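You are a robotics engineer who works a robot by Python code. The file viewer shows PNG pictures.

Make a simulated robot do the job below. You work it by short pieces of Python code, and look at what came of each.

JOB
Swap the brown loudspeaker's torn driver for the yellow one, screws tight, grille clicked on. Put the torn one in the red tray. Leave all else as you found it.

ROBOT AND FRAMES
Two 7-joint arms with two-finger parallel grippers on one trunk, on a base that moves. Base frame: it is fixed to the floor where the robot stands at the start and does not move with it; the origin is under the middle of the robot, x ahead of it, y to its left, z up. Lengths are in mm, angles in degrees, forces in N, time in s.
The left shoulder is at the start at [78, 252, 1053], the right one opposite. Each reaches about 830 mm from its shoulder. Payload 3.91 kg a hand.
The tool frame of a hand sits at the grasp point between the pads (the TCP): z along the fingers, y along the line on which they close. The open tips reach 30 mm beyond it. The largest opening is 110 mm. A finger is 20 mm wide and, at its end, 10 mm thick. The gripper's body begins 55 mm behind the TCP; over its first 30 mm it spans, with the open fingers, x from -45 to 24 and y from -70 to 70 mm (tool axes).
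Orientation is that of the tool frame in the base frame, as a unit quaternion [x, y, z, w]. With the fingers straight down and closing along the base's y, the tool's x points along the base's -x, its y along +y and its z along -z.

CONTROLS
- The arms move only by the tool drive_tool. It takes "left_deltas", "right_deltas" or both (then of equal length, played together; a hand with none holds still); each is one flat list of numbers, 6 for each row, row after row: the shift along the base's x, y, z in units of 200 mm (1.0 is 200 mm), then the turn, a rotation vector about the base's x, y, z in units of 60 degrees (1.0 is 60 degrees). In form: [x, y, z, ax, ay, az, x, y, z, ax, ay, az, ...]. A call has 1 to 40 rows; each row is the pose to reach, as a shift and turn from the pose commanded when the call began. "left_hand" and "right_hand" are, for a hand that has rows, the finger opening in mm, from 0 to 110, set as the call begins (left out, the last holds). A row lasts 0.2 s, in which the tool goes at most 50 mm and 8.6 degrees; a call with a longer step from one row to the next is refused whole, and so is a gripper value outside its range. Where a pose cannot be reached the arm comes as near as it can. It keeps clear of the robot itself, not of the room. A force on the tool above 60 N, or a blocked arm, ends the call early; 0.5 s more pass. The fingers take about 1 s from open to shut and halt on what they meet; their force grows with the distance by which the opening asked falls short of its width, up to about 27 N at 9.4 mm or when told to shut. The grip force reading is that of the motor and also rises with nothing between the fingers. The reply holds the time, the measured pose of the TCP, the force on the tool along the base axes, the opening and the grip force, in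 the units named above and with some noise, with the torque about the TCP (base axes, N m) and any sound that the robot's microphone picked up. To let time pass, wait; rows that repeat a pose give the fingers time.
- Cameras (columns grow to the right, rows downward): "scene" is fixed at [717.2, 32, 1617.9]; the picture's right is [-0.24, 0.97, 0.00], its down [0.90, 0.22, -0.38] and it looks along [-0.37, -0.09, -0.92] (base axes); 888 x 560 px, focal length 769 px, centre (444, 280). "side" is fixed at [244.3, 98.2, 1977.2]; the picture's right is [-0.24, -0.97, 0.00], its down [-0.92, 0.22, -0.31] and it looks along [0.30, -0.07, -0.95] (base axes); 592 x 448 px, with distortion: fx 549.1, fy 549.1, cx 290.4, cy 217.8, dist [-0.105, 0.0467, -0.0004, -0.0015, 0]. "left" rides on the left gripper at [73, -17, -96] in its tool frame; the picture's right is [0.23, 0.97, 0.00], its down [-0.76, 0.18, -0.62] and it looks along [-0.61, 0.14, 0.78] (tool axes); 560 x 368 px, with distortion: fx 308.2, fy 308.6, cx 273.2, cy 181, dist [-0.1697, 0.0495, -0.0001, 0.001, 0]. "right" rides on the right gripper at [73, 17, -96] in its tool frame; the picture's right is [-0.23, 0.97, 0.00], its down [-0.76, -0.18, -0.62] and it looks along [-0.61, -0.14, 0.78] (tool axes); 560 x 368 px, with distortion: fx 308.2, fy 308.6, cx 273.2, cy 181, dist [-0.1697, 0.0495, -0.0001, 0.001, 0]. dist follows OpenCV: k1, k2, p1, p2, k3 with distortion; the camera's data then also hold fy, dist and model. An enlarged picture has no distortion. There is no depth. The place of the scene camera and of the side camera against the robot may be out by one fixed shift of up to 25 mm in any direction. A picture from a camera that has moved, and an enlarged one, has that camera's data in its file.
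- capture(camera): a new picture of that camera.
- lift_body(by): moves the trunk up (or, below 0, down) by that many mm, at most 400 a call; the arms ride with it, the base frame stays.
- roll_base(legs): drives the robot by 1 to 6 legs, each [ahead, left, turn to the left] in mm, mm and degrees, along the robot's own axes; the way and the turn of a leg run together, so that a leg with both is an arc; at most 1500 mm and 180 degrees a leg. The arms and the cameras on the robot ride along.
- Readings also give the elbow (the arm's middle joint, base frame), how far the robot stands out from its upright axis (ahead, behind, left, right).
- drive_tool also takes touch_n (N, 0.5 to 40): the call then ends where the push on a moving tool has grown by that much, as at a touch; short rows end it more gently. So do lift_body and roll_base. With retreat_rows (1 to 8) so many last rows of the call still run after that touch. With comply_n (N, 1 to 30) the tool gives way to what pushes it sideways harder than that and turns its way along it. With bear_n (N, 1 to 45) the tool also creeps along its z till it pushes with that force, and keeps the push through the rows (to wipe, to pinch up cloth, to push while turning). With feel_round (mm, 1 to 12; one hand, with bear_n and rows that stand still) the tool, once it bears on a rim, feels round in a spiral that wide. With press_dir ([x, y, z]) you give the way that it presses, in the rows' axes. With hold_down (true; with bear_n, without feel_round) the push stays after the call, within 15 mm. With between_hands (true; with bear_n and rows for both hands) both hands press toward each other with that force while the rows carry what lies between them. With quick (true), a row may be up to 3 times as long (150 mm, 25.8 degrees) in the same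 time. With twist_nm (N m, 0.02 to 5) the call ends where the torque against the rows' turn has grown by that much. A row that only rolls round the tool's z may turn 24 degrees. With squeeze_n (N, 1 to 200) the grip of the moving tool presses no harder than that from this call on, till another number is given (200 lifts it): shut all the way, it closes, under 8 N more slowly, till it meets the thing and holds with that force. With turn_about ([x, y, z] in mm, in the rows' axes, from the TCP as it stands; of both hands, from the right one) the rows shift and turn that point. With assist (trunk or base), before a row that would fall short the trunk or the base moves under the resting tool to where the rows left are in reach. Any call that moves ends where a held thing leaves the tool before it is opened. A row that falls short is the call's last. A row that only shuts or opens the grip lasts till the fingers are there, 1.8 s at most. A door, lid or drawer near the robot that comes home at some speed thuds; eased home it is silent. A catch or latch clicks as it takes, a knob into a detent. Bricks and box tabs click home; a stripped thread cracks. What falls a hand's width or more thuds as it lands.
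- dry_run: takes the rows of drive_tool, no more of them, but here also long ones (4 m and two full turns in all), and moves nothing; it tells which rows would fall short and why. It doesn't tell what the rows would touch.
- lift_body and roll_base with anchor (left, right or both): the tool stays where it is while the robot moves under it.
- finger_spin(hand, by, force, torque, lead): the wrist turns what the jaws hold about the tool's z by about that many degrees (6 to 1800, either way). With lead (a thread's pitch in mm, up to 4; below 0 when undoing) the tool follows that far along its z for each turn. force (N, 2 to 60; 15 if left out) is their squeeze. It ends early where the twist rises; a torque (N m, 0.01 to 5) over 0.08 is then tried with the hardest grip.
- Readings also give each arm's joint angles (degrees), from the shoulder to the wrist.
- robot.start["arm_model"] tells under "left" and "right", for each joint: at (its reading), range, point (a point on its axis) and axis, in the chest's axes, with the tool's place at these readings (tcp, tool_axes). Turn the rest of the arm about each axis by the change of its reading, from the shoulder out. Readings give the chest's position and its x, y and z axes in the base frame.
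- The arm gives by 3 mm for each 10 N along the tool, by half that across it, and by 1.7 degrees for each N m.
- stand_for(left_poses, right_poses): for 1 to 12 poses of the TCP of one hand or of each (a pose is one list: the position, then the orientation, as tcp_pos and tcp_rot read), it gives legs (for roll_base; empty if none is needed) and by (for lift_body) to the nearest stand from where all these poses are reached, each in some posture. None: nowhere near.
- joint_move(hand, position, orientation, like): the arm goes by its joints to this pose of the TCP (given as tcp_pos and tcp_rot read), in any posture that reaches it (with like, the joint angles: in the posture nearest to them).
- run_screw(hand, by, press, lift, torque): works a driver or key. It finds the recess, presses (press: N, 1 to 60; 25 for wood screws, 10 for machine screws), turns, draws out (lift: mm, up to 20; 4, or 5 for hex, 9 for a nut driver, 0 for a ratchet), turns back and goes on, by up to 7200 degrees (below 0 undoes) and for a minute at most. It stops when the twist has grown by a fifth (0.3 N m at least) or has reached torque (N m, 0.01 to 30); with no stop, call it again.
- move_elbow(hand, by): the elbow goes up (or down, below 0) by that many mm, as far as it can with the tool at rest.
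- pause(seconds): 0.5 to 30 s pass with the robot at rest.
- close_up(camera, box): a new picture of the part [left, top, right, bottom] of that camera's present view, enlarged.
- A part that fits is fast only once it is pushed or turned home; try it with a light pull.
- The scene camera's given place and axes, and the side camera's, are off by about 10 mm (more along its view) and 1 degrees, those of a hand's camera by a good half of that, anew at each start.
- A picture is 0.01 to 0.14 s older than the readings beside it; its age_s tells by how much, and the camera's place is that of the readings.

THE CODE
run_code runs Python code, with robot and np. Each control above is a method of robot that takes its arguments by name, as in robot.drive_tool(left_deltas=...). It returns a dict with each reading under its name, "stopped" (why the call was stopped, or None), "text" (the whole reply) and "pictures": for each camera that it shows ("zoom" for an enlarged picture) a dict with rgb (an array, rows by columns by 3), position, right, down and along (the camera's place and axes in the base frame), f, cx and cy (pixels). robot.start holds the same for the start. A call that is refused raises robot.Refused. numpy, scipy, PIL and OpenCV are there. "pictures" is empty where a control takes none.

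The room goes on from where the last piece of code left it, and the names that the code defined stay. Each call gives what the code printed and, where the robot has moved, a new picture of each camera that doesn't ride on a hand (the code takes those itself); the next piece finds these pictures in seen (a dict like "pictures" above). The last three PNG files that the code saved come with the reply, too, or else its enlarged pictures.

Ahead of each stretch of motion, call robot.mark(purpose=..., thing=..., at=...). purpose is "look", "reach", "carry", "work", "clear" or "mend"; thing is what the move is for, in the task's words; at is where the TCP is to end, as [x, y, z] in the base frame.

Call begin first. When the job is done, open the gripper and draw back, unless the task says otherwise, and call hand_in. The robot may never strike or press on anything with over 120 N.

Request:
begin()

```text
The code runs in /workdir/runs/start0.
time_s: 0.0
left_tcp_pos: [481.9, 238.5, 1078.0]
left_tcp_rot: [0.0, 1.0, 0.0, -0.001]
left_ft_force: [0.3, -0.8, 0.2]
left_ft_torque: [0.02, 0.01, -0.01]
left_opening: 110.3
left_grip_force: 0.0
left_joint angles: [138.0, 44.6, -72.5, 100.2, -72.9, 115.2, -118.8]
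left_elbow: [324.6, 464.1, 1130.2]
right_tcp_pos: [329.8, -160.7, 1030.2]
right_tcp_rot: [0.0, 1.0, 0.0, 0.001]
right_ft_force: [-0.7, -0.1, 0.5]
right_ft_torque: [0.0, 0.01, 0.0]
right_opening: 109.9
right_grip_force: 0.0
right_joint angles: [124.3, 36.7, -54.6, 132.1, -62.8, 115.2, -78.0]
right_elbow: [359.8, -432.4, 1078.7]
trunk travel left (down, up): [-316.0, 199.0]
robot x, y, heading: [5.2, 2.6, 0.1]
stands out: [532.0, 313.0, 540.0, 508.0]
chest position: [60.6, -0.4, 1065.1]
chest axes: [[0.8409, 0.0, -0.5412], [0.0, 1.0, 0.0], [0.5412, 0.0, 0.8409]]
at 0 s; pictures: scene, side
```

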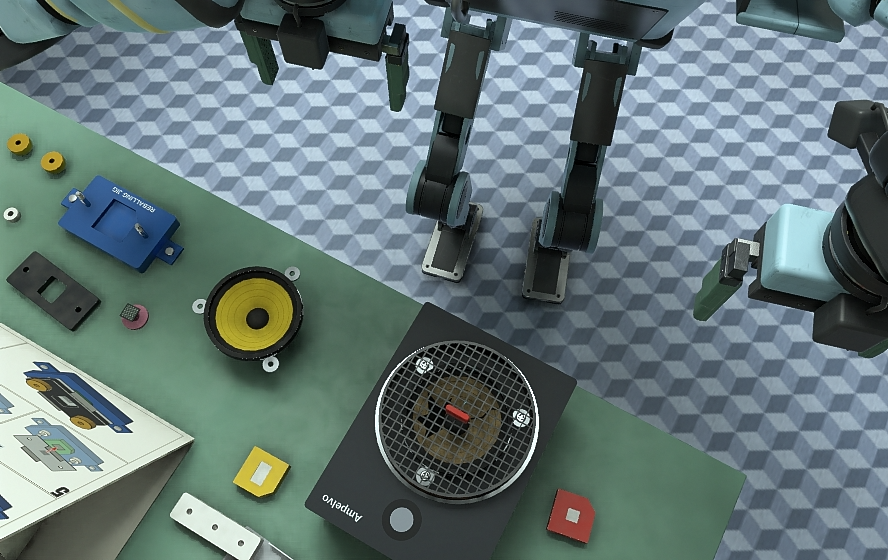

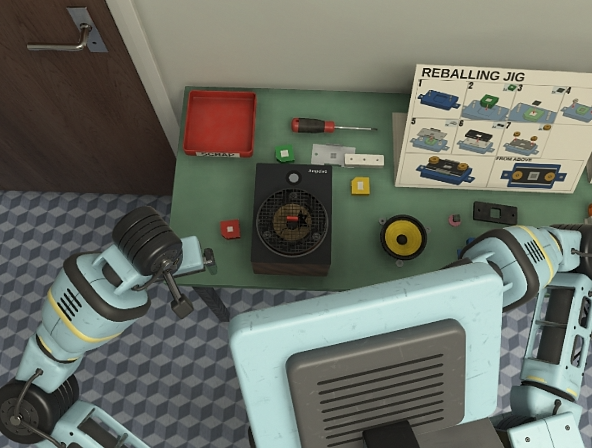

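```python
import json
from PIL import Image
print({k:(v if k!='pictures' else list(v)) for k,v in robot.start.items() if k!='text'})
def save(p,name):
    Image.fromarray(p['rgb']).save(name)
for k,p in robot.start['pictures'].items():
    print(k,{a:b for a,b in p.items() if a!='rgb'})
r=robot.close_up('scene',[350,320,570,520]); z1=r['pictures']['zoom']; save(z1,'a.png'); print({a:b for a,b in z1.items() if a!='rgb'}, z1['rgb'].shape)
r=robot.close_up('scene',[180,250,330,385]); z2=r['pictures']['zoom']; save(z2,'b.png')
r=robot.close_up('side',[170,70,450,290]); z3=r['pictures']['zoom']; save(z3,'c.png')
```

```text
{'stopped': None, 'time_s': 0.0, 'left_tcp_pos': [481.9, 238.5, 1078.0], 'left_tcp_rot': [0.0, 1.0, 0.0, -0.001], 'left_ft_force': [0.3, -0.8, 0.2], 'left_ft_torque': [0.02, 0.01, -0.01], 'left_opening': 110.3, 'left_grip_force': 0.0, 'left_joint angles': [138.0, 44.6, -72.5, 100.2, -72.9, 115.2, -118.8], 'left_elbow': [324.6, 464.1, 1130.2], 'right_tcp_pos': [329.8, -160.7, 1030.2], 'right_tcp_rot': [0.0, 1.0, 0.0, 0.001], 'right_ft_force': [-0.7, -0.1, 0.5], 'right_ft_torque': [0.0, 0.01, 0.0], 'right_opening': 109.9, 'right_grip_force': 0.0, 'right_joint angles': [124.3, 36.7, -54.6, 132.1, -62.8, 115.2, -78.0], 'right_elbow': [359.8, -432.4, 1078.7], 'trunk travel left (down, up)': [-316.0, 199.0], 'robot x, y, heading': [5.2, 2.6, 0.1], 'stands out': [532.0, 313.0, 540.0, 508.0], 'chest position': [60.6, -0.4, 1065.1], 'chest axes': [[0.8409, 0.0, -0.5412], [0.0, 1.0, 0.0], [0.5412, 0.0, 0.8409]], 'pictures': ['scene', 'right', 'left', 'side'], 'arm_model': {'left': {'at': [137.97, 44.61, -72.5, 100.23, -72.87, 115.16, -118.8], 'range': [[-66.0, 170.0], [-23.0, 147.0], [-147.0, 147.0], [2.0, 144.0], [-164.0, 164.0], [-115.0, 115.0], [-172.0, 172.0]],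 'point': [[20.0, 182.0, 0.0], [20.0, 252.0, 0.0], [67.6, 322.1, 52.8], [185.4, 465.4, 196.9], [214.1, 404.6, 274.6], [242.7, 238.9, 398.7], [272.5, 238.9, 352.5]], 'axis': [[0.0, -1.0, 0.0], [-0.7428, 0.0, 0.6695], [-0.4766, -0.7023, -0.5288], [0.8498, -0.214, -0.4817], [-0.137, 0.7928, -0.5939], [0.7367, 0.4823, 0.474], [-0.5412, 0.0001, 0.8409]], 'slides': [False, False, False, False, False, False, False], 'tcp': [345.5, 238.9, 238.9], 'tool_axes': [[-0.8409, -0.0007, -0.5412], [-0.0005, 1.0, -0.0005], [0.5412, -0.0001, -0.8409]]}, 'right': {'at': [124.33, 36.71, -54.59, 132.11, -62.84, 115.16, -78.03], 'range': [[-66.0, 170.0], [-23.0, 147.0], [-147.0, 147.0], [2.0, 144.0], [-164.0, 164.0], [-115.0, 115.0], [-172.0, 172.0]], 'point': [[20.0, -182.0, 0.0], [20.0, -252.0, 0.0], [86.1, -311.7, 45.1], [242.6, -431.4, 173.1], [220.7, -344.5, 223.4], [139.7, -159.5, 276.8], [169.5, -159.5, 230.6]], 'axis': [[0.0, -1.0, 0.0], [0.564, 0.0, -0.8258], [0.662, -0.5978, 0.4521], [-0.7457, -0.4645, 0.4777], [-0.3878, 0.8856, 0.2557], [-0.8224, -0.2072, -0.5298], [0.5416, -0.0002, -0.8407]], 'slides': [False, False, False, False, False, False, False], 'tcp': [242.6, -159.5, 117.1], 'tool_axes': [[-0.8407, 0.0002, -0.5416], [0.0003, 1.0, 0.0], [0.5416, -0.0002, -0.8407]]}}}
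scene {'position': array([ 717.2,   32. , 1617.9]), 'right': array([-0.2404,  0.9707,  0.    ]), 'down': array([ 0.8973,  0.2222, -0.3813]), 'along': array([-0.3702, -0.0917, -0.9244]), 'f': 769.3, 'cx': 444.0, 'cy': 280.0, 'age_s': 0.027}
right {'position': array([ 254.9, -141.7, 1126.6]), 'right': array([ 0.2251,  0.9743, -0.0013]), 'down': array([ 0.7626, -0.1753,  0.6226]), 'along': array([ 0.6065, -0.1412, -0.7825]), 'f': 308.2, 'cx': 273.2, 'cy': 181.0, 'fy': 308.6, 'dist': array([-1.697e-01,  4.950e-02, -1.000e-04,  1.000e-03,  0.000e+00]), 'model': 'radial', 'age_s': 0.017}
left {'position': array([ 410.5,  221.9, 1172.2]), 'right': array([-2.265e-01,  9.740e-01, -7.000e-04]), 'down': array([0.7609, 0.1774, 0.6241]), 'along': array([ 0.608 ,  0.1407, -0.7813]), 'f': 308.2, 'cx': 273.2, 'cy': 181.0, 'fy': 308.6, 'dist': array([-1.697e-01,  4.950e-02, -1.000e-04,  1.000e-03,  0.000e+00]), 'model': 'radial', 'age_s': 0.041}
side {'position': array([ 244.3,   98.2, 1977.2]), 'right': array([-0.2361, -0.9717,  0.    ]), 'down': array([-0.9231,  0.2243, -0.3124]), 'along': array([ 0.3035, -0.0737, -0.95  ]), 'f': 549.1, 'cx': 290.4, 'cy': 217.8, 'fy': 549.1, 'dist': array([-0.105 ,  0.0467, -0.0004, -0.0015,  0.    ]), 'model': 'radial', 'age_s': 0.034}
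Traceback (most recent call last):
  File "code1", line 9, in <module>
    r=robot.close_up('scene',[350,320,570,520]); z1=r['pictures']['zoom']; save(z1,'a.png'); print({a:b for a,b in z1.items() if a!='rgb'}, z1['rgb'].shape)
TypeError: Robot.__getattr__.<locals>.call() takes 0 positional arguments but 2 were given
at 0 s; pictures: none, as the robot has not moved
```

```python
def zoom(cam,box,name=None):
    z=robot.close_up(camera=cam,box=box)['pictures']['zoom']
    if name: save(z,name)
    return z
z1=zoom('scene',[350,320,570,520],'a.png'); print({a:b for a,b in z1.items() if a!='rgb'}, z1['rgb'].shape)
z2=zoom('scene',[180,250,330,385],'b.png')
z3=zoom('side',[170,70,450,290],'c.png')
```

```text
{'position': array([ 717.2,   32. , 1617.9]), 'right': array([-0.2404,  0.9707,  0.    ]), 'down': array([ 0.8973,  0.2222, -0.3813]), 'along': array([-0.3702, -0.0917, -0.9244]), 'f': 2154.0, 'cx': 399.2, 'cy': -112.0, 'age_s': 0.027} (560, 888, 3)
at 0 s; pictures: a.png, b.png, c.png
```

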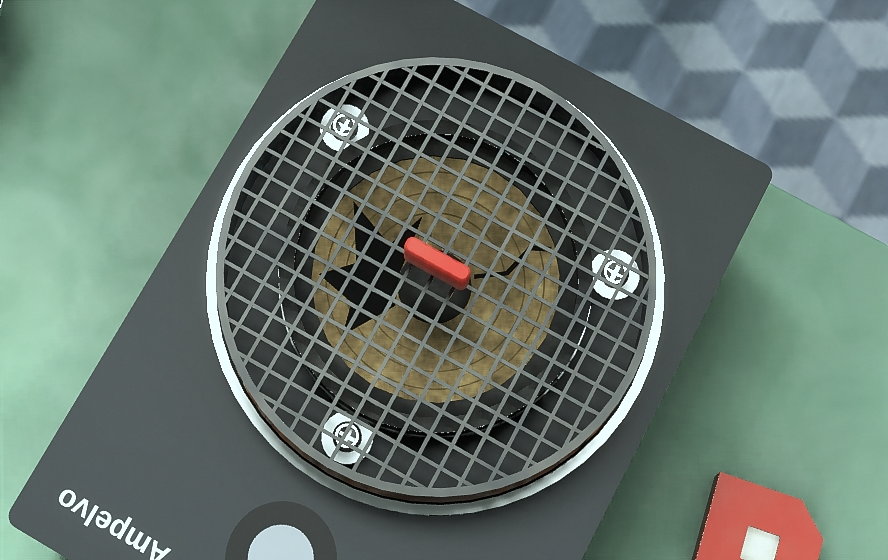

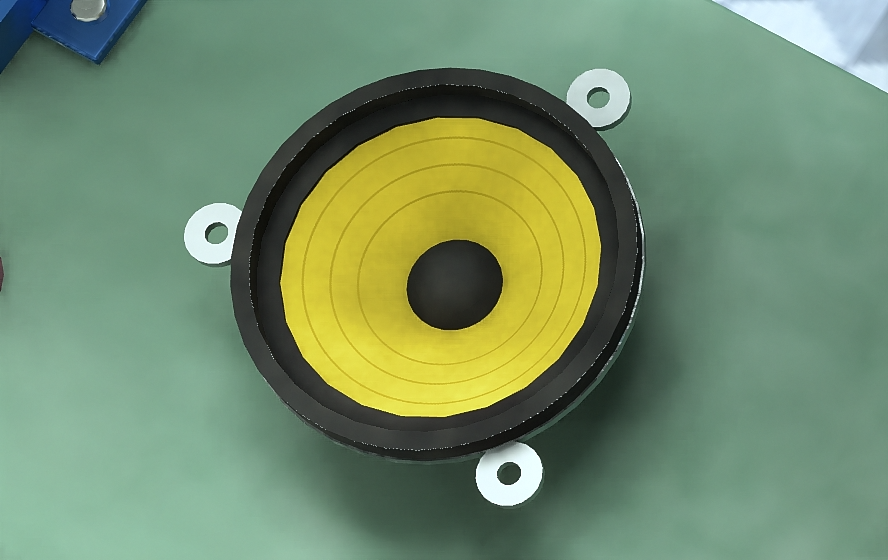

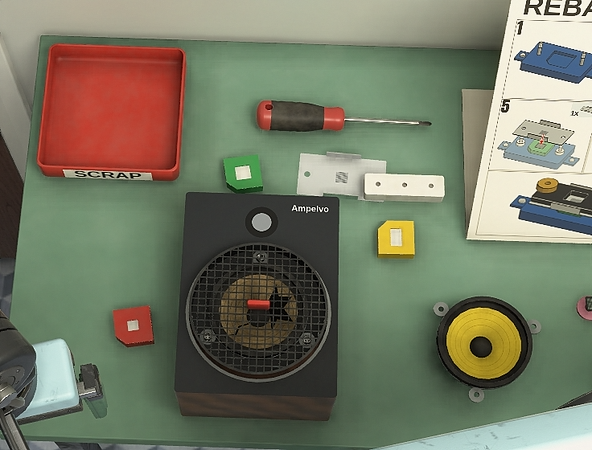

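```python
z4=zoom('side',[280,100,400,190],'a.png')
save(robot.start['pictures']['left'],'b.png')
save(robot.start['pictures']['right'],'c.png')
```

```text
at 0 s; pictures: a.png, b.png, c.png
```

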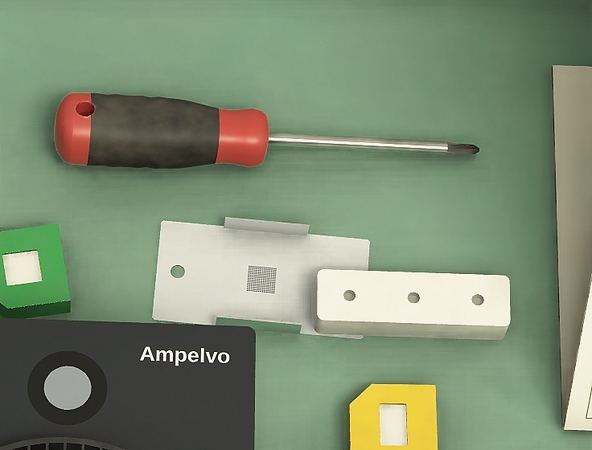

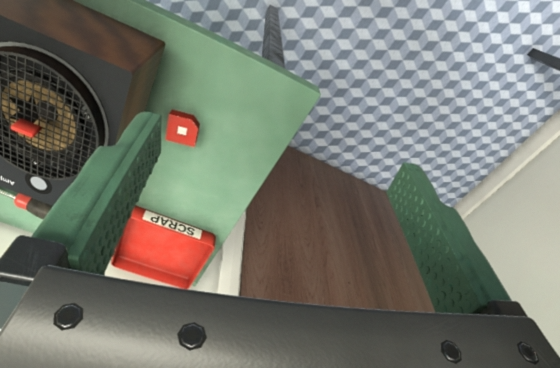

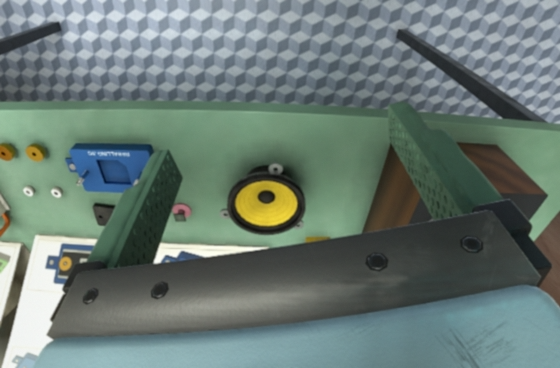

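```python
import cv2
from scipy.spatial.transform import Rotation as Rot
from scipy.optimize import least_squares
np.set_printoptions(precision=2,suppress=True,linewidth=150)
def Rcam(p): return np.array([p['right'],p['down'],p['along']]).T
def norm_px(p,uv):
    f=p['f']; fy=p.get('fy',f)
    if p.get('dist') is not None:
        K=np.array([[f,0,p['cx']],[0,fy,p['cy']],[0,0,1]])
        x=cv2.undistortPointsIter(np.array([[uv]],float),K,np.array(p['dist']),None,None,(cv2.TERM_CRITERIA_COUNT|cv2.TERM_CRITERIA_EPS,100,1e-9))[0,0]
    else: x=np.array([(uv[0]-p['cx'])/f,(uv[1]-p['cy'])/fy])
    return np.array([x[0],x[1],1.])
def ray(p,uv):
    d=Rcam(p)@norm_px(p,uv); return np.array(p['position'],float),d/np.linalg.norm(d)
def onz(p,uv,z):
    o,d=ray(p,uv); return o+d*(z-o[2])/d[2]
def tri(obs):
    A=np.zeros((3,3));b=np.zeros(3);rs=[]
    for p,uv in obs:
        o,d=ray(p,uv);M=np.eye(3)-np.outer(d,d);A+=M;b+=M@o;rs.append((o,M))
    X=np.linalg.solve(A,b)
    return X,np.array([np.linalg.norm(M@(X-o)) for o,M in rs])
def proj(p,X):
    c=Rcam(p).T@(np.array(X,float)-p['position']); x,y=c[0]/c[2],c[1]/c[2]
    if p.get('dist') is not None:
        k1,k2,p1,p2,k3=p['dist'];r2=x*x+y*y;s=1+k1*r2+k2*r2*r2+k3*r2**3
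        x,y=x*s+2*p1*x*y+p2*(r2+2*x*x),y*s+p1*(r2+2*y*y)+2*p2*x*y
    return np.array([p['f']*x+p['cx'],p.get('fy',p['f'])*y+p['cy']])
zl1=zoom('left',[0,0,240,210],'a.png')
zr1=zoom('right',[200,140,340,250],'b.png')
zl2=zoom('left',[80,60,340,310],'c.png')
```

```text
at 0 s; pictures: a.png, b.png, c.png
```

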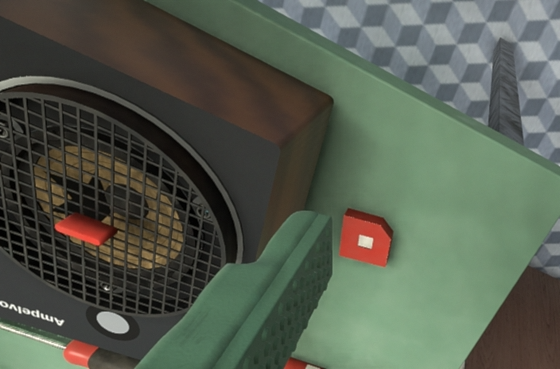

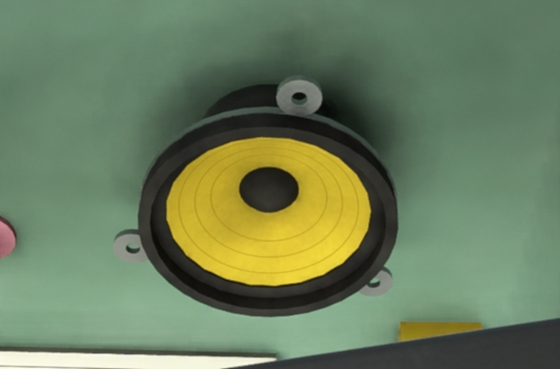

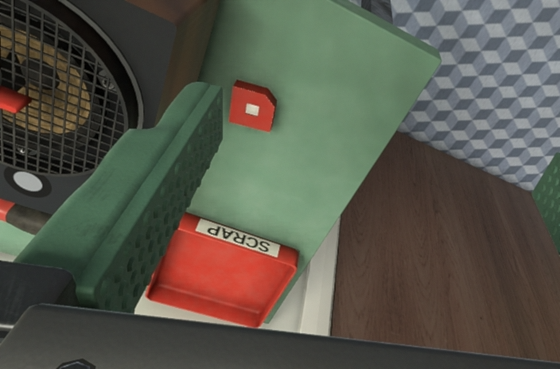

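```python
zs1=zoom('side',[230,155,360,285],'a.png')
zs2=zoom('side',[360,200,460,275],'b.png')
zc3=zoom('scene',[150,430,350,560],'c.png')
```

```text
at 0 s; pictures: a.png, b.png, c.png
```

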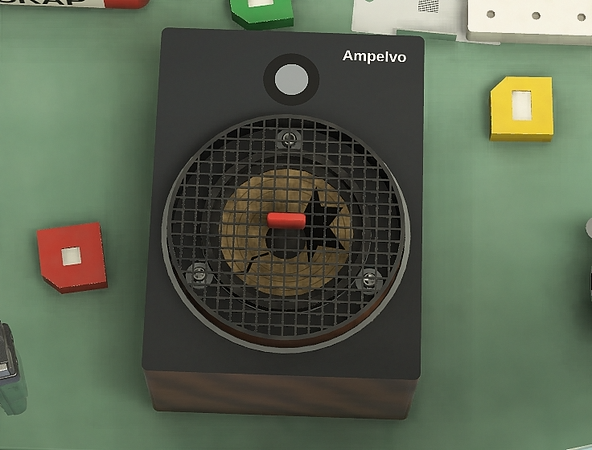

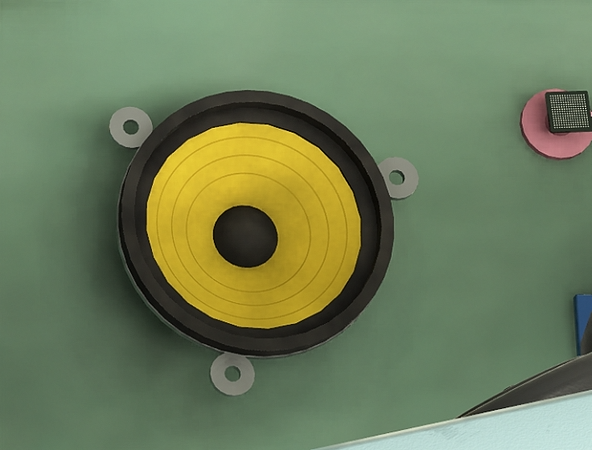

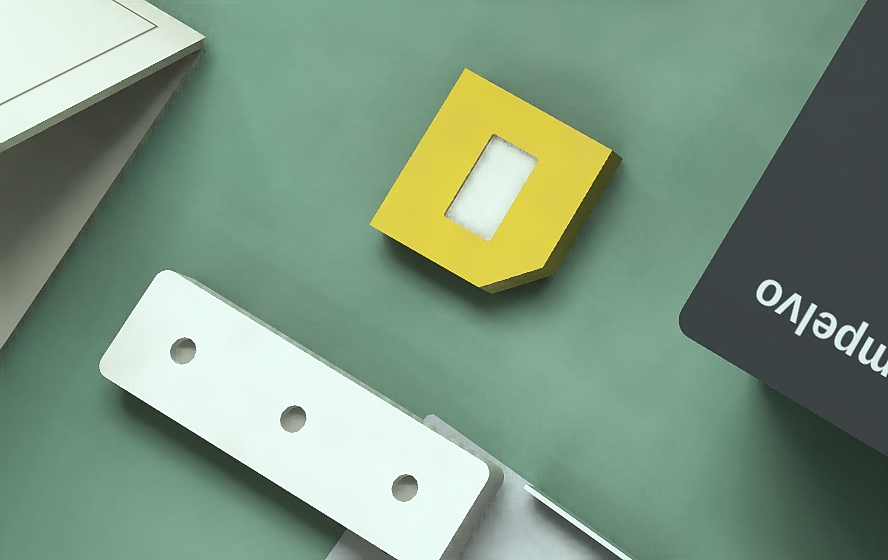

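```python
S0=robot.start['pictures']['scene'];D0=robot.start['pictures']['side']
OBS={
'yA':[('scene',z2,(598,97)),('side',zs2,(232,373)),('right',zr1,(299,96))],
'yB':[('scene',z2,(216.5,233)),('side',zs2,(396.5,177)),('right',zr1,(133,246))],
'yC':[('scene',z2,(509,473)),('side',zs2,(131,127)),('right',zr1,(373,280))],
's1':[('scene',z1,(346,435)),('side',zs1,(289,138))],
's2':[('scene',z1,(615,272)),('side',zs1,(198,274))],
's3':[('scene',z1,(343,124)),('side',zs1,(369,279)),('left',zl1,(2,130))],
'tab':[('scene',z1,(437,260)),('side',zs1,(286,217)),('left',zl1,(79,233))],
'tw':[('scene',S0,(401,519)),('side',zs1,(290,78.5)),('left',zl1,(112,322))],
'rc':[('scene',S0,(573,516)),('side',zs1,(71,256)),('left',zl1,(366,242))],
'h1':[('scene',zc3,(183,351)),('side',z4,(477.5,299.5))],
'h2':[('scene',zc3,(293,418.5)),('side',z4,(413.5,297.5))],
'h3':[('scene',zc3,(404.5,488)),('side',z4,(349,295.5))],
'cNL':[('scene',z1,(773,171)),('side',zs1,(141,370)),('left',zl1,(279,146))],
'cFR':[('scene',z1,(7,522)),('side',zs1,(425,34))],
'tNL':[('scene',S0,(746,479)),('left',zl2,(441,61))],
'y1':[('scene',zc3,(465,68)),('side',zs1,(553,134))],
'y2':[('scene',zc3,(612,150)),('side',zs1,(490,133))],
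'y3':[('scene',zc3,(370,224)),('side',zs1,(551,77))],
}
for k,o in OBS.items():
    print(k,*tri([(p,uv) for c,p,uv in o]))
CAMS=['scene','side','left','right']
COR={c:np.zeros(6) for c in CAMS}
def fix(c,p,cor=None):
    e=(cor or COR)[c]; R=Rcam(p)
    U,_,Vt=np.linalg.svd(R);R=U@Vt
    q=dict(p); q['position']=np.array(p['position'])+R@e[:3]
    R2=R@Rot.from_rotvec(np.radians(e[3:])).as_matrix()
    q['right'],q['down'],q['along']=R2.T
    return q
def bundle(OBS,extra=None):
    keys=list(OBS)
    X0=np.array([tri([(fix(c,p),uv) for c,p,uv in OBS[k]])[0] for k in keys])
    def res(v):
        cor={c:v[6*i:6*i+6] for i,c in enumerate(CAMS)}
        sh=v[24:27]
        X=dict(zip(keys,v[27:].reshape(-1,3)));r=[]
        cache={}
        for k in keys:
            for c,p,uv in OBS[k]:
                if id(p) not in cache: cache[id(p)]=fix(c,p,cor)
                r+=list((proj(cache[id(p)],X[k])-uv)/1.0)
        for c,P in (('scene',S0),('side',D0)):
            r+=list((cor[c][:3]-Rcam(P).T@sh)/[6,6,10])+list(cor[c][3:]/0.6)
        for c in ('left','right'):
            r+=list(cor[c][:3]/[3,3,5])+list(cor[c][3:]/0.35)
        r+=list(sh/12)
        if extra: r+=list(extra(X,cor))
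        return np.array(r)
    v0=np.r_[np.concatenate([COR[c] for c in CAMS]),np.zeros(3),X0.ravel()]
    s=least_squares(res,v0,loss='soft_l1',f_scale=2)
    cor={c:s.x[6*i:6*i+6] for i,c in enumerate(CAMS)}
    X=dict(zip(keys,s.x[27:].reshape(-1,3)))
    sd=np.sqrt(np.diag(np.linalg.pinv(s.jac.T@s.jac)))
    for i,k in enumerate(keys):
        print(k,X[k],'sd',sd[27+3*i:30+3*i],'res',np.array([np.linalg.norm(proj(fix(c,p,cor),X[k])-uv) for c,p,uv in OBS[k]]))
    print(cor,s.x[24:27])
    return X,cor
PT,COR=bundle(OBS)
```

```text
yA [ 447.53 -190.26  863.16] [10.95  4.28  7.69]
yB [ 505.75 -271.06  857.48] [13.67  2.78 11.32]
yC [ 546.41 -183.12  854.83] [10.47  4.24  7.8 ]
s1 [625.56  -3.99 929.4 ] [3.96 3.96]
s2 [555.67  67.05 931.66] [3.85 3.85]
s3 [534.21 -26.09 922.38] [11.54  1.85 11.76]
tab [574.59  14.81 946.02] [ 9.6   1.34 10.5 ]
tw [669.58 -11.41 916.24] [ 9.61  1.83 10.18]
rc [617.94 144.36 831.07] [7.71 1.35 8.84]
h1 [ 700.76 -223.48  830.54] [6.46 6.46]
h2 [ 708.79 -194.58  829.72] [6.09 6.09]
h3 [ 717.04 -165.54  828.64] [5.8 5.8]
cNL [512.28 115.11 921.58] [9.01 1.09 9.7 ]
cFR [ 675.23 -100.75  920.59] [3.76 3.76]
tNL [537.83 304.61 827.16] [4.33 4.33]
y1 [ 624.88 -181.99  831.7 ] [6.4 6.4]
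y2 [ 634.83 -142.52  831.74] [6.31 6.31]
y3 [ 663.97 -192.01  830.33] [6.24 6.24]
yA [ 462.86 -187.78  841.93] sd [3.83 3.49 5.66] res [0.12 0.36 0.23]
yB [ 520.64 -268.91  841.53] sd [4.23 4.18 5.74] res [0.15 0.42 0.39]
yC [ 561.87 -178.73  841.16] sd [4.37 3.5  5.6 ] res [0.38 0.31 0.42]
s1 [639.38   2.58 911.47] sd [4.64 2.73 4.87] res [0.02 0.04]
s2 [569.31  73.63 910.65] sd [4.18 2.65 4.81] res [0.15 0.28]
s3 [543.2  -22.77 911.23] sd [4.02 2.68 4.66] res [0.49 0.47 0.26]
tab [584.11  17.77 934.65] sd [4.22 2.63 4.49] res [0.41 0.47 0.3 ]
tw [678.98  -7.88 905.96] sd [4.99 2.8  4.89] res [0.9  0.7  0.15]
rc [630.44 148.44 810.06] sd [4.84 3.   5.89] res [0.54 0.82 0.59]
h1 [ 715.87 -216.8   810.99] sd [5.72 4.04 6.47] res [0.08 0.17]
h2 [ 723.76 -187.59  811.11] sd [5.75 3.81 6.45] res [0.03 0.06]
h3 [ 731.86 -158.37  810.9 ] sd [5.8  3.61 6.44] res [0.12 0.25]
cNL [522.45 117.92 903.37] sd [3.91 2.67 4.72] res [0.16 0.56 0.27]
cFR [689.02 -93.1  904.83] sd [5.08 3.1  5.1 ] res [0.93 2.84]
tNL [549.55 318.24 789.68] sd [4.46 4.17 6.81] res [0.17 0.17]
y1 [ 640.01 -175.86  809.6 ] sd [5.02 3.61 6.26] res [0.04 0.1 ]
y2 [ 649.88 -136.33  810.56] sd [5.05 3.34 6.2 ] res [0.35 1.07]
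y3 [ 679.1  -185.47  809.76] sd [5.35 3.74 6.39] res [0.03 0.09]
{'scene': array([-1.07, 11.77, 18.28, -0.97,  0.64, -0.09]), 'side': array([-2.65, -0.63,  7.6 ,  0.26, -0.15, -0.34]), 'left': array([ 0.81, -2.12,  2.56,  0.27, -0.03,  0.2 ]), 'right': array([-0.41,  2.59, -4.26, -0.19, -0.01, -0.01])} [  4.82   0.95 -11.24]
at 0 s; pictures: none, as the robot has not moved
```

```python
def projN(p,X):
    c=(np.array(X,float)-p['position'])@Rcam(p); x,y=c[...,0]/c[...,2],c[...,1]/c[...,2]
    if p.get('dist') is not None:
        k1,k2,p1,p2,k3=p['dist'];r2=x*x+y*y;s=1+k1*r2+k2*r2*r2+k3*r2**3
        x,y=x*s+2*p1*x*y+p2*(r2+2*x*x),y*s+p1*(r2+2*y*y)+2*p2*x*y
    return np.stack([p['f']*x+p['cx'],p.get('fy',p['f'])*y+p['cy']],-1)
def ortho(p,z,x0,x1,y0,y1,s=1.0,grid=50,name=None):
    xs=np.arange(x1,x0,-1/s);ys=np.arange(y1,y0,-1/s)
    Y,X=np.meshgrid(ys,xs);uv=projN(p,np.stack([X,Y,np.full_like(X,z)],-1)).astype(np.float32)
    im=cv2.remap(np.ascontiguousarray(p['rgb']),uv[...,0],uv[...,1],cv2.INTER_CUBIC)
    if grid:
        ov=im.copy()
        for x in range(int(np.ceil(x0/grid))*grid,int(x1),grid):
            v=int(round((x1-x)*s));cv2.line(ov,(0,v),(im.shape[1],v),(0,255,255),1);cv2.putText(im,str(x),(2,v-2),0,0.4,(255,255,0),1);cv2.putText(ov,str(x),(2,v-2),0,0.4,(255,255,0),1)
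        for y in range(int(np.ceil(y0/grid))*grid,int(y1),grid):
            u=int(round((y1-y)*s));cv2.line(ov,(u,0),(u,im.shape[0]),(0,255,255),1);cv2.putText(im,str(y),(u+2,12),0,0.4,(255,255,0),1);cv2.putText(ov,str(y),(u+2,12),0,0.4,(255,255,0),1)
        im=cv2.addWeighted(im,0.7,ov,0.3,0)
    if name: Image.fromarray(im).save(name)
    return im
zz=zoom('side',[150,60,480,310])
ortho(fix('side',zz),793,380,960,-400,350,1.3,50,'a.png')
za=zoom('scene',[490,398,552,438],'b.png')
zb=zoom('left',[0,40,130,170],'c.png')
f4=fix('side',z4)
print('butt',onz(f4,(55,128),810),'neck',onz(f4,(268,138),808),'tip',onz(f4,(480,149),806),onz(f4,(480,149),795))
print('w',onz(f4,(130,94),810),onz(f4,(127,169),810), 'grey',onz(f4,(90,129),810),onz(f4,(219,136),810))
print('w neck',onz(f4,(222,108),810),onz(f4,(220,164),810),onz(f4,(255,109),810),onz(f4,(253,167),810))
f3=fix('side',z3)
for uv in [(48,44),(186,48),(180,172),(37,167)]: print('tray',onz(f3,uv,820))
for uv in [(40,35),(500,52)]: print('table',onz(f3,uv,792))
```

```text
butt [850.35 -43.54 810.  ] neck [ 822.43 -142.77  808.  ] tip [ 794.09 -241.44  806.  ] [ 799.25 -244.67  795.  ]
w [859.92 -83.23 810.  ] [820.95 -72.15 810.  ] grey [845.93 -59.88 810.  ] [ 827.93 -119.6   810.  ]
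w neck [ 842.27 -124.79  810.  ] [ 813.25 -116.32  810.  ] [ 838.06 -140.21  810.  ] [ 808.05 -131.37  810.  ]
tray [993.82 176.96 820.  ]
tray [950.79  18.58 820.  ]
tray [794.51  59.25 820.  ]
tray [838.21 216.86 820.  ]
table [1026.62  186.17  792.  ]
table [ 874.8 -353.   792. ]
at 0 s; pictures: a.png, b.png, c.png
```

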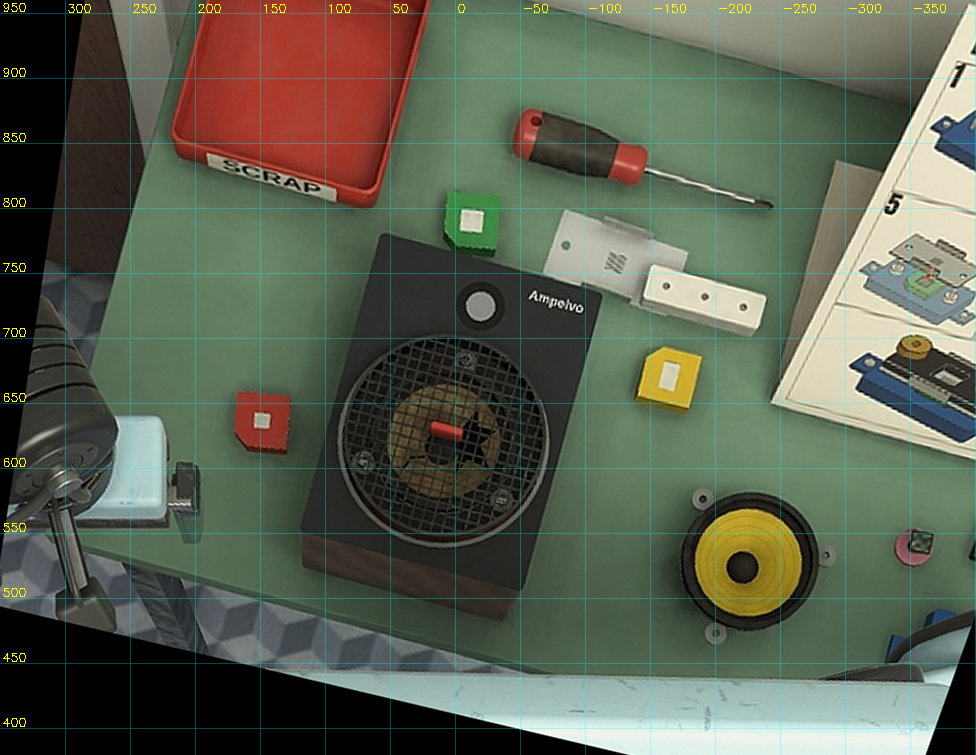

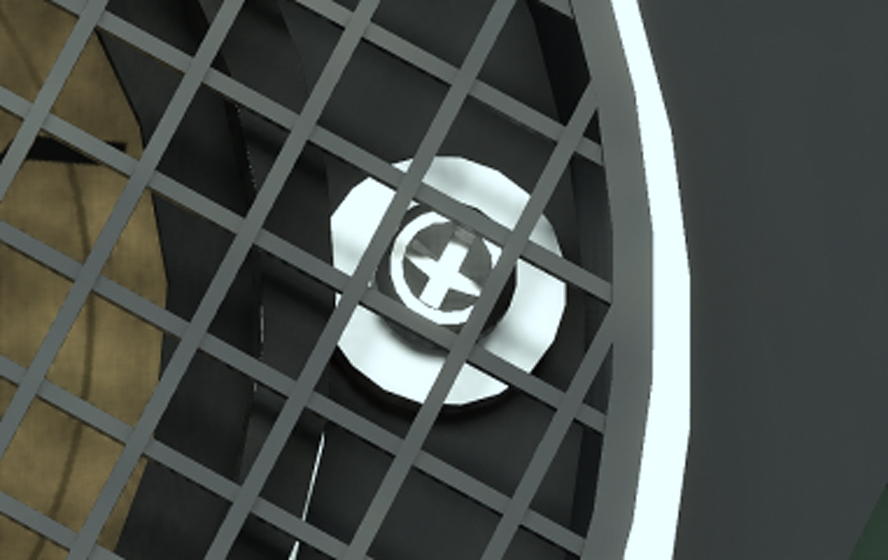

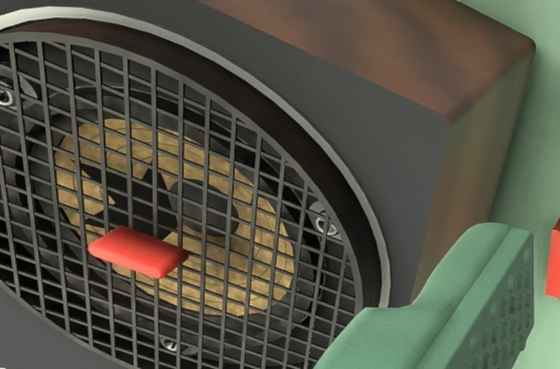

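```python
R0=np.diag([-1.,1,-1])
def Rz(a): return Rot.from_euler('z',a,degrees=True).as_matrix()
def Rx(a): return Rot.from_euler('x',a,degrees=True).as_matrix()
def Ry(a): return Rot.from_euler('y',a,degrees=True).as_matrix()
def down(psi): return Rz(psi)@R0
def Q(R): return [float(x) for x in Rot.from_matrix(R).as_quat()]
def pose(p,R): return [float(x) for x in p]+Q(R)
def sf(L=None,R=None):
    kw={}
    if L: kw['left_poses']=L
    if R: kw['right_poses']=R
    try:
        r=robot.stand_for(**kw); print(r['text'] if r else r)
    except robot.Refused as e: print('refused',e)
Lp=[pose([584,18,950],down(-15)),pose([735,180,840],down(-15)),pose([639,3,1100],down(-40)),pose([569,74,1100],down(-40)),pose([543,-23,1100],down(-40))]
Rp=[pose([828,-125,825],down(74)),pose([724,-188,845],down(0)),pose([515,-212,865],down(30)),pose([584,18,940],down(0))]
Tp=[pose([890,118,870],down(20))]
sf(Lp,None);sf(None,Rp);sf(Lp,Rp);sf(Lp,Rp+Tp);sf(None,Tp)
print('option B')
sf([pose([584,18,950],down(-15)),pose([735,180,840],down(-15)),pose([828,-125,825],down(-106)),pose([716,-217,845],down(-40)),pose([515,-212,865],down(-30)),pose([890,118,870],down(-20))],[pose([639,3,1100],down(40)),pose([569,74,1100],down(40)),pose([543,-23,1100],down(40))])
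zoom('scene',[670,170,888,370],'a.png');zoom('scene',[220,0,430,130],'b.png');zoom('side',[100,190,240,330],'c.png')
```

```text
legs: [[150.0, -75.0, 0.0]]
by: 0.0
legs: [[225.0, 225.0, 0.0]]
by: -100.0
legs: [[300.0, -225.0, 0.0], [0.0, 0.0, 15.0]]
by: 100.0
legs: None
by: None
legs: [[225.0, 150.0, 0.0], [0.0, 0.0, 30.0]]
by: 0.0
option B
legs: None
by: None
at 0 s; pictures: scene, side, a.png, b.png, c.png
```

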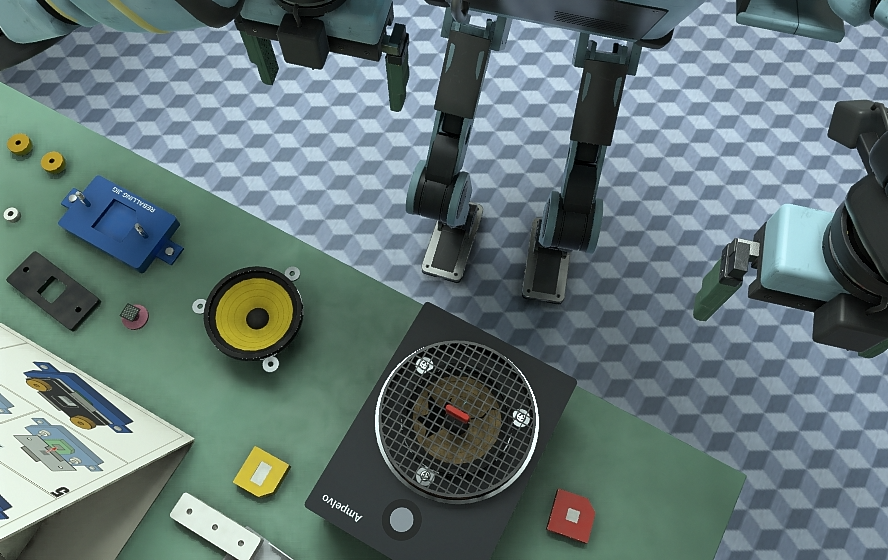

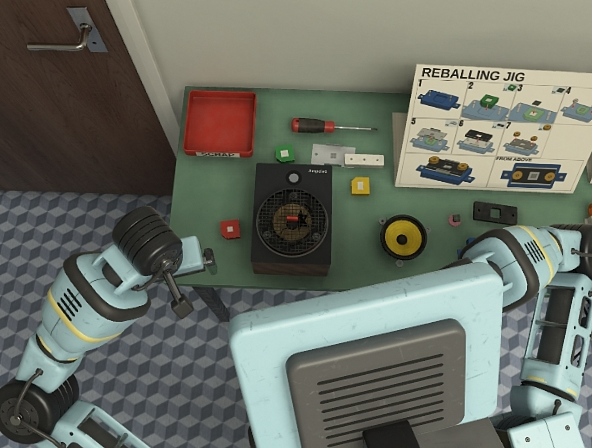

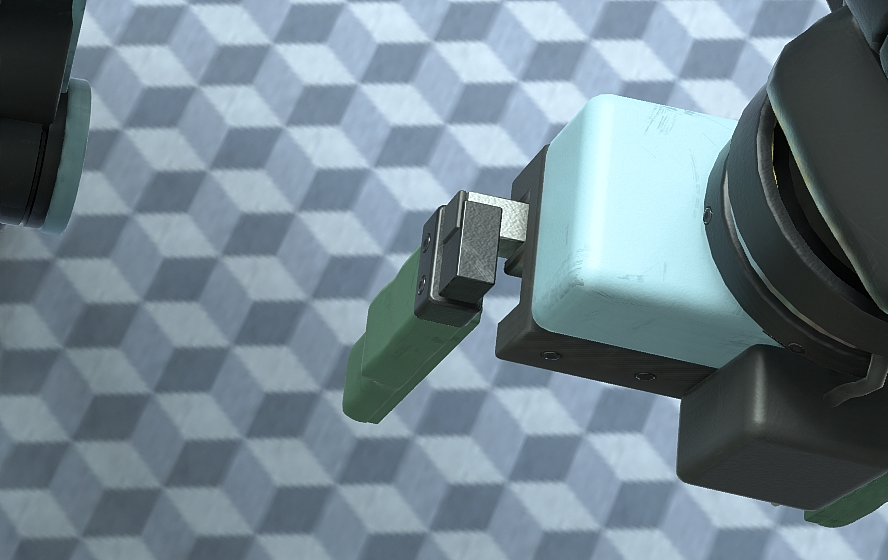

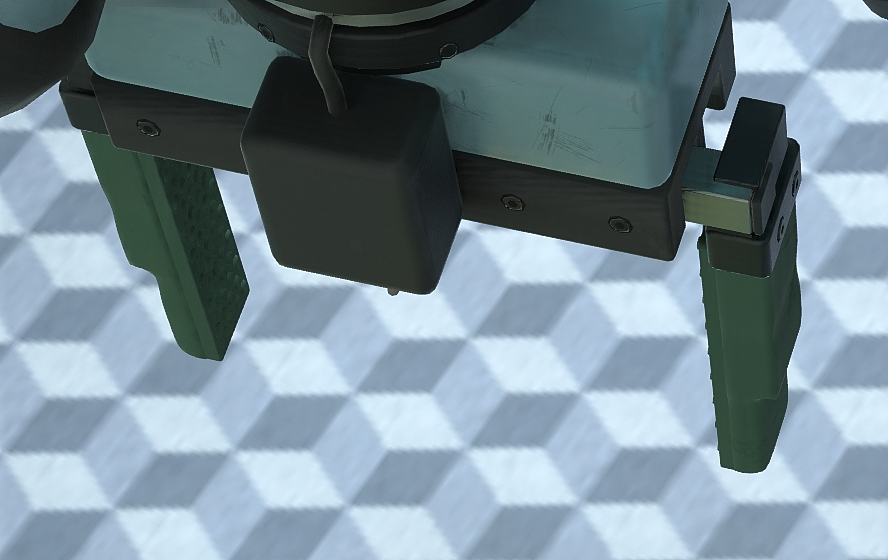

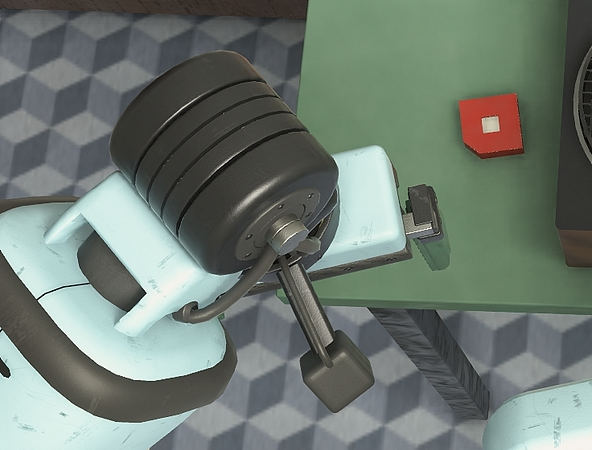

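```python
import time
t=time.time()
Lp=[pose([584,18,950],down(-15)),pose([735,180,840],down(-15)),pose([639,3,1095],down(-60)),pose([569,74,1095],down(-60)),pose([543,-23,1095],down(-60))]
Rp=[pose([828,-125,825],down(74)),pose([724,-188,845],down(0)),pose([515,-212,865],down(50)),pose([584,18,940],down(40))]
for T in ([875,110,870],[850,90,870],[820,70,870]):
    sf(Lp,Rp+[pose(T,down(20))])
print(time.time()-t)
zsd=zoom('side',[285,88,385,163],'a.png')
ztr=zoom('side',[170,80,280,165],'b.png')
zbl=zoom('side',[295,125,395,200],'c.png')
print(robot.dry_run(right_deltas=[(828-330)/200,(-125+161)/200,(825-1030)/200,0,0,74/60])['text'])
print(robot.dry_run(left_deltas=[(543-482)/200,(-23-238)/200,(1100-1078)/200,0,0,-1])['text'])
print(robot.dry_run(left_deltas=[(543-482)/200,(-23-238)/200,(1200-1078)/200,0,0,-1])['text'])
```

```text
legs: None
by: None
legs: None
by: None
legs: None
by: None
0.5614016056060791
right hand would fall short: row 1 (row 1: joint 7 at its end (1 is at the shoulder); short by 230.0 mm and 32.0 degrees; no clear posture reaches the last pose from here; it does with the base 200.0 mm ahead and 0.0 to the left; with assist the robot looks for a place from which the rows are in reach)
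left hand would fall short: row 1 (row 1: joint 6, 7 at its end (1 is at the shoulder); short by 10.0 mm and 2.0 degrees; another posture of the arm reaches the last pose; with assist the robot looks for a place from which the rows are in reach)
left hand would fall short: row 1 (row 1: joint 6, 7 at its end (1 is at the shoulder); short by 48.0 mm and 10.0 degrees; the last pose is in reach with the trunk moved by 50.0 mm; with assist the robot looks for a place from which the rows are in reach)
at 0 s; pictures: scene, side, a.png, b.png, c.png
```

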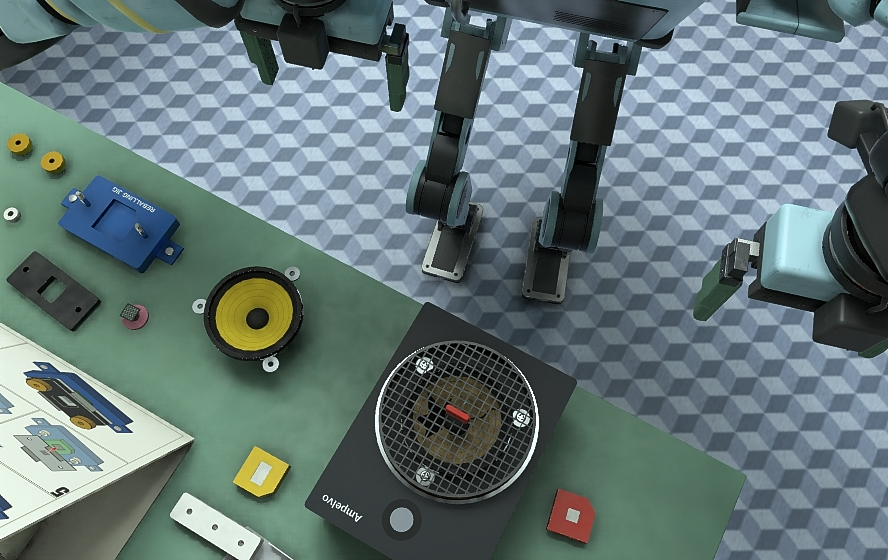

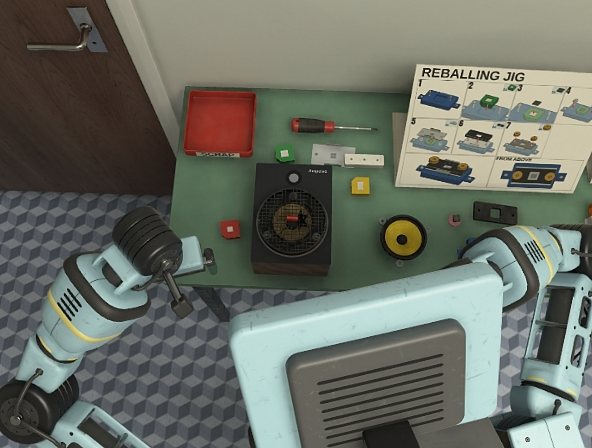

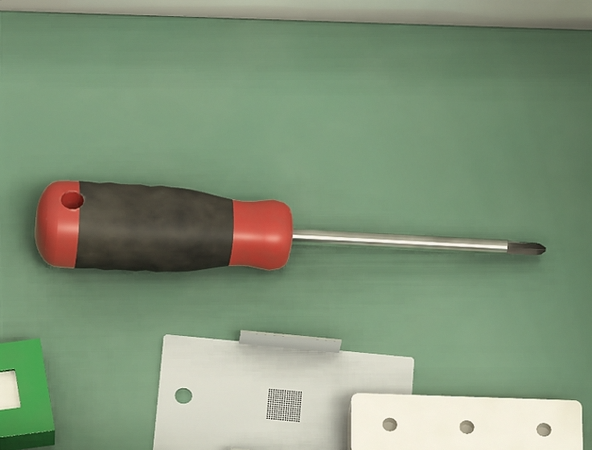

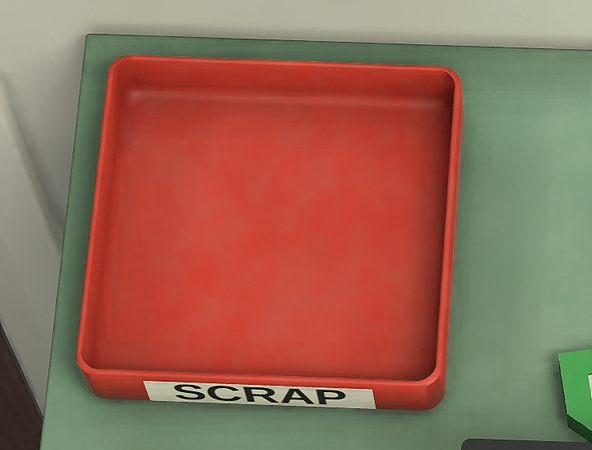

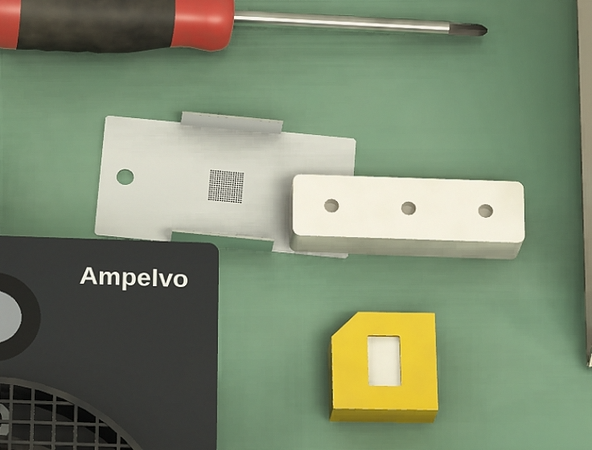

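```python
AM=robot.start['arm_model']
def rodr(a,t):
    K=np.array([[0,-a[2],a[1]],[a[2],0,-a[0]],[-a[1],a[0],0]]);return np.eye(3)+np.sin(t)*K+(1-np.cos(t))*K@K
def fk(h,q):
    m=AM[h];R=np.eye(3);t=np.zeros(3);pts=[];axs=[]
    for i in range(7):
        a=np.array(m['axis'][i]);a=a/np.linalg.norm(a);p=np.array(m['point'][i])
        pts.append(R@p+t);axs.append(R@a)
        Ri=rodr(a,np.radians(q[i]-m['at'][i]));t=t+R@(p-Ri@p);R=R@Ri
    return R@np.array(m['tcp'])+t,R@np.array(m['tool_axes']).T,np.array(pts),np.array(axs)
def ik(h,p,R,chest,q0,iters=150):
    cp,cR=chest;pl=cR.T@(np.array(p,float)-cp);Rl=cR.T@R
    lo,hi=np.array(AM[h]['range']).T;q=np.array(q0,float)
    for _ in range(iters):
        P,RR,pts,axs=fk(h,q)
        e=np.r_[(pl-P)/300,Rot.from_matrix(Rl@RR.T).as_rotvec()]
        if np.linalg.norm(e)<1e-4:break
        J=np.vstack([np.cross(axs,P-pts).T/300,axs.T]);w=np.ones(7)
        for _2 in range(3):
            Jw=J*w;dq=np.degrees(Jw.T@np.linalg.solve(Jw@Jw.T+1e-3*np.eye(6),e))
            bad=((q>=hi)&(dq>0))|((q<=lo)&(dq<0))
            if not bad.any():break
            w[bad]=0
        dq*=min(1,8/max(abs(dq).max(),1e-9));q=np.clip(q+dq,lo,hi)
    P,RR,pts,axs=fk(h,q)
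    return q,np.linalg.norm(pl-P),cR@pts[3]+cp
ST=dict(robot.start)
def upd(r):
    for k,v in r.items():
        if k not in('pictures',): ST[k]=v
    return r
def chest(): return np.array(ST['chest position']),np.array(ST['chest axes']).T
def P(h): return np.array(ST[h+'_tcp_pos'],float)
def RT(h): return Rot.from_quat(ST[h+'_tcp_rot']).as_matrix()
robot.mark(purpose='reach',thing='grille',at=[584,18,950])
r=upd(robot.lift_body(by=120));print(r['text'])
```

```text
time_s: 2.0
left_tcp_pos: [482.6, 238.5, 1196.0]
left_tcp_rot: [0.0, 1.0, 0.0, -0.001]
left_ft_force: [1.1, -0.4, 0.7]
left_ft_torque: [-0.01, -0.01, 0.02]
left_opening: 110.3
left_grip_force: 0.0
left_joint angles: [126.7, 42.2, -73.1, 94.7, -76.1, 115.1, -122.8]
left_elbow: [309.7, 455.0, 1250.3]
right_tcp_pos: [329.0, -158.9, 1150.6]
right_tcp_rot: [0.0, 1.0, 0.0, 0.0]
right_ft_force: [-0.2, -0.1, 0.1]
right_ft_torque: [0.03, -0.03, 0.0]
right_opening: 109.9
right_grip_force: 0.1
right_joint angles: [113.9, 37.4, -57.3, 128.2, -66.7, 115.0, -83.6]
right_elbow: [331.3, -436.1, 1202.4]
trunk travel left (down, up): [-436.0, 79.0]
robot x, y, heading: [5.2, 2.6, 0.1]
stands out: [534.0, 280.0, 530.0, 510.0]
chest position: [34.3, 0.1, 1183.9]
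chest axes: [[0.9233, 0.0, -0.3841], [0.0, 1.0, -0.0001], [0.3841, 0.0001, 0.9233]]
at 2 s; pictures: scene, side
```

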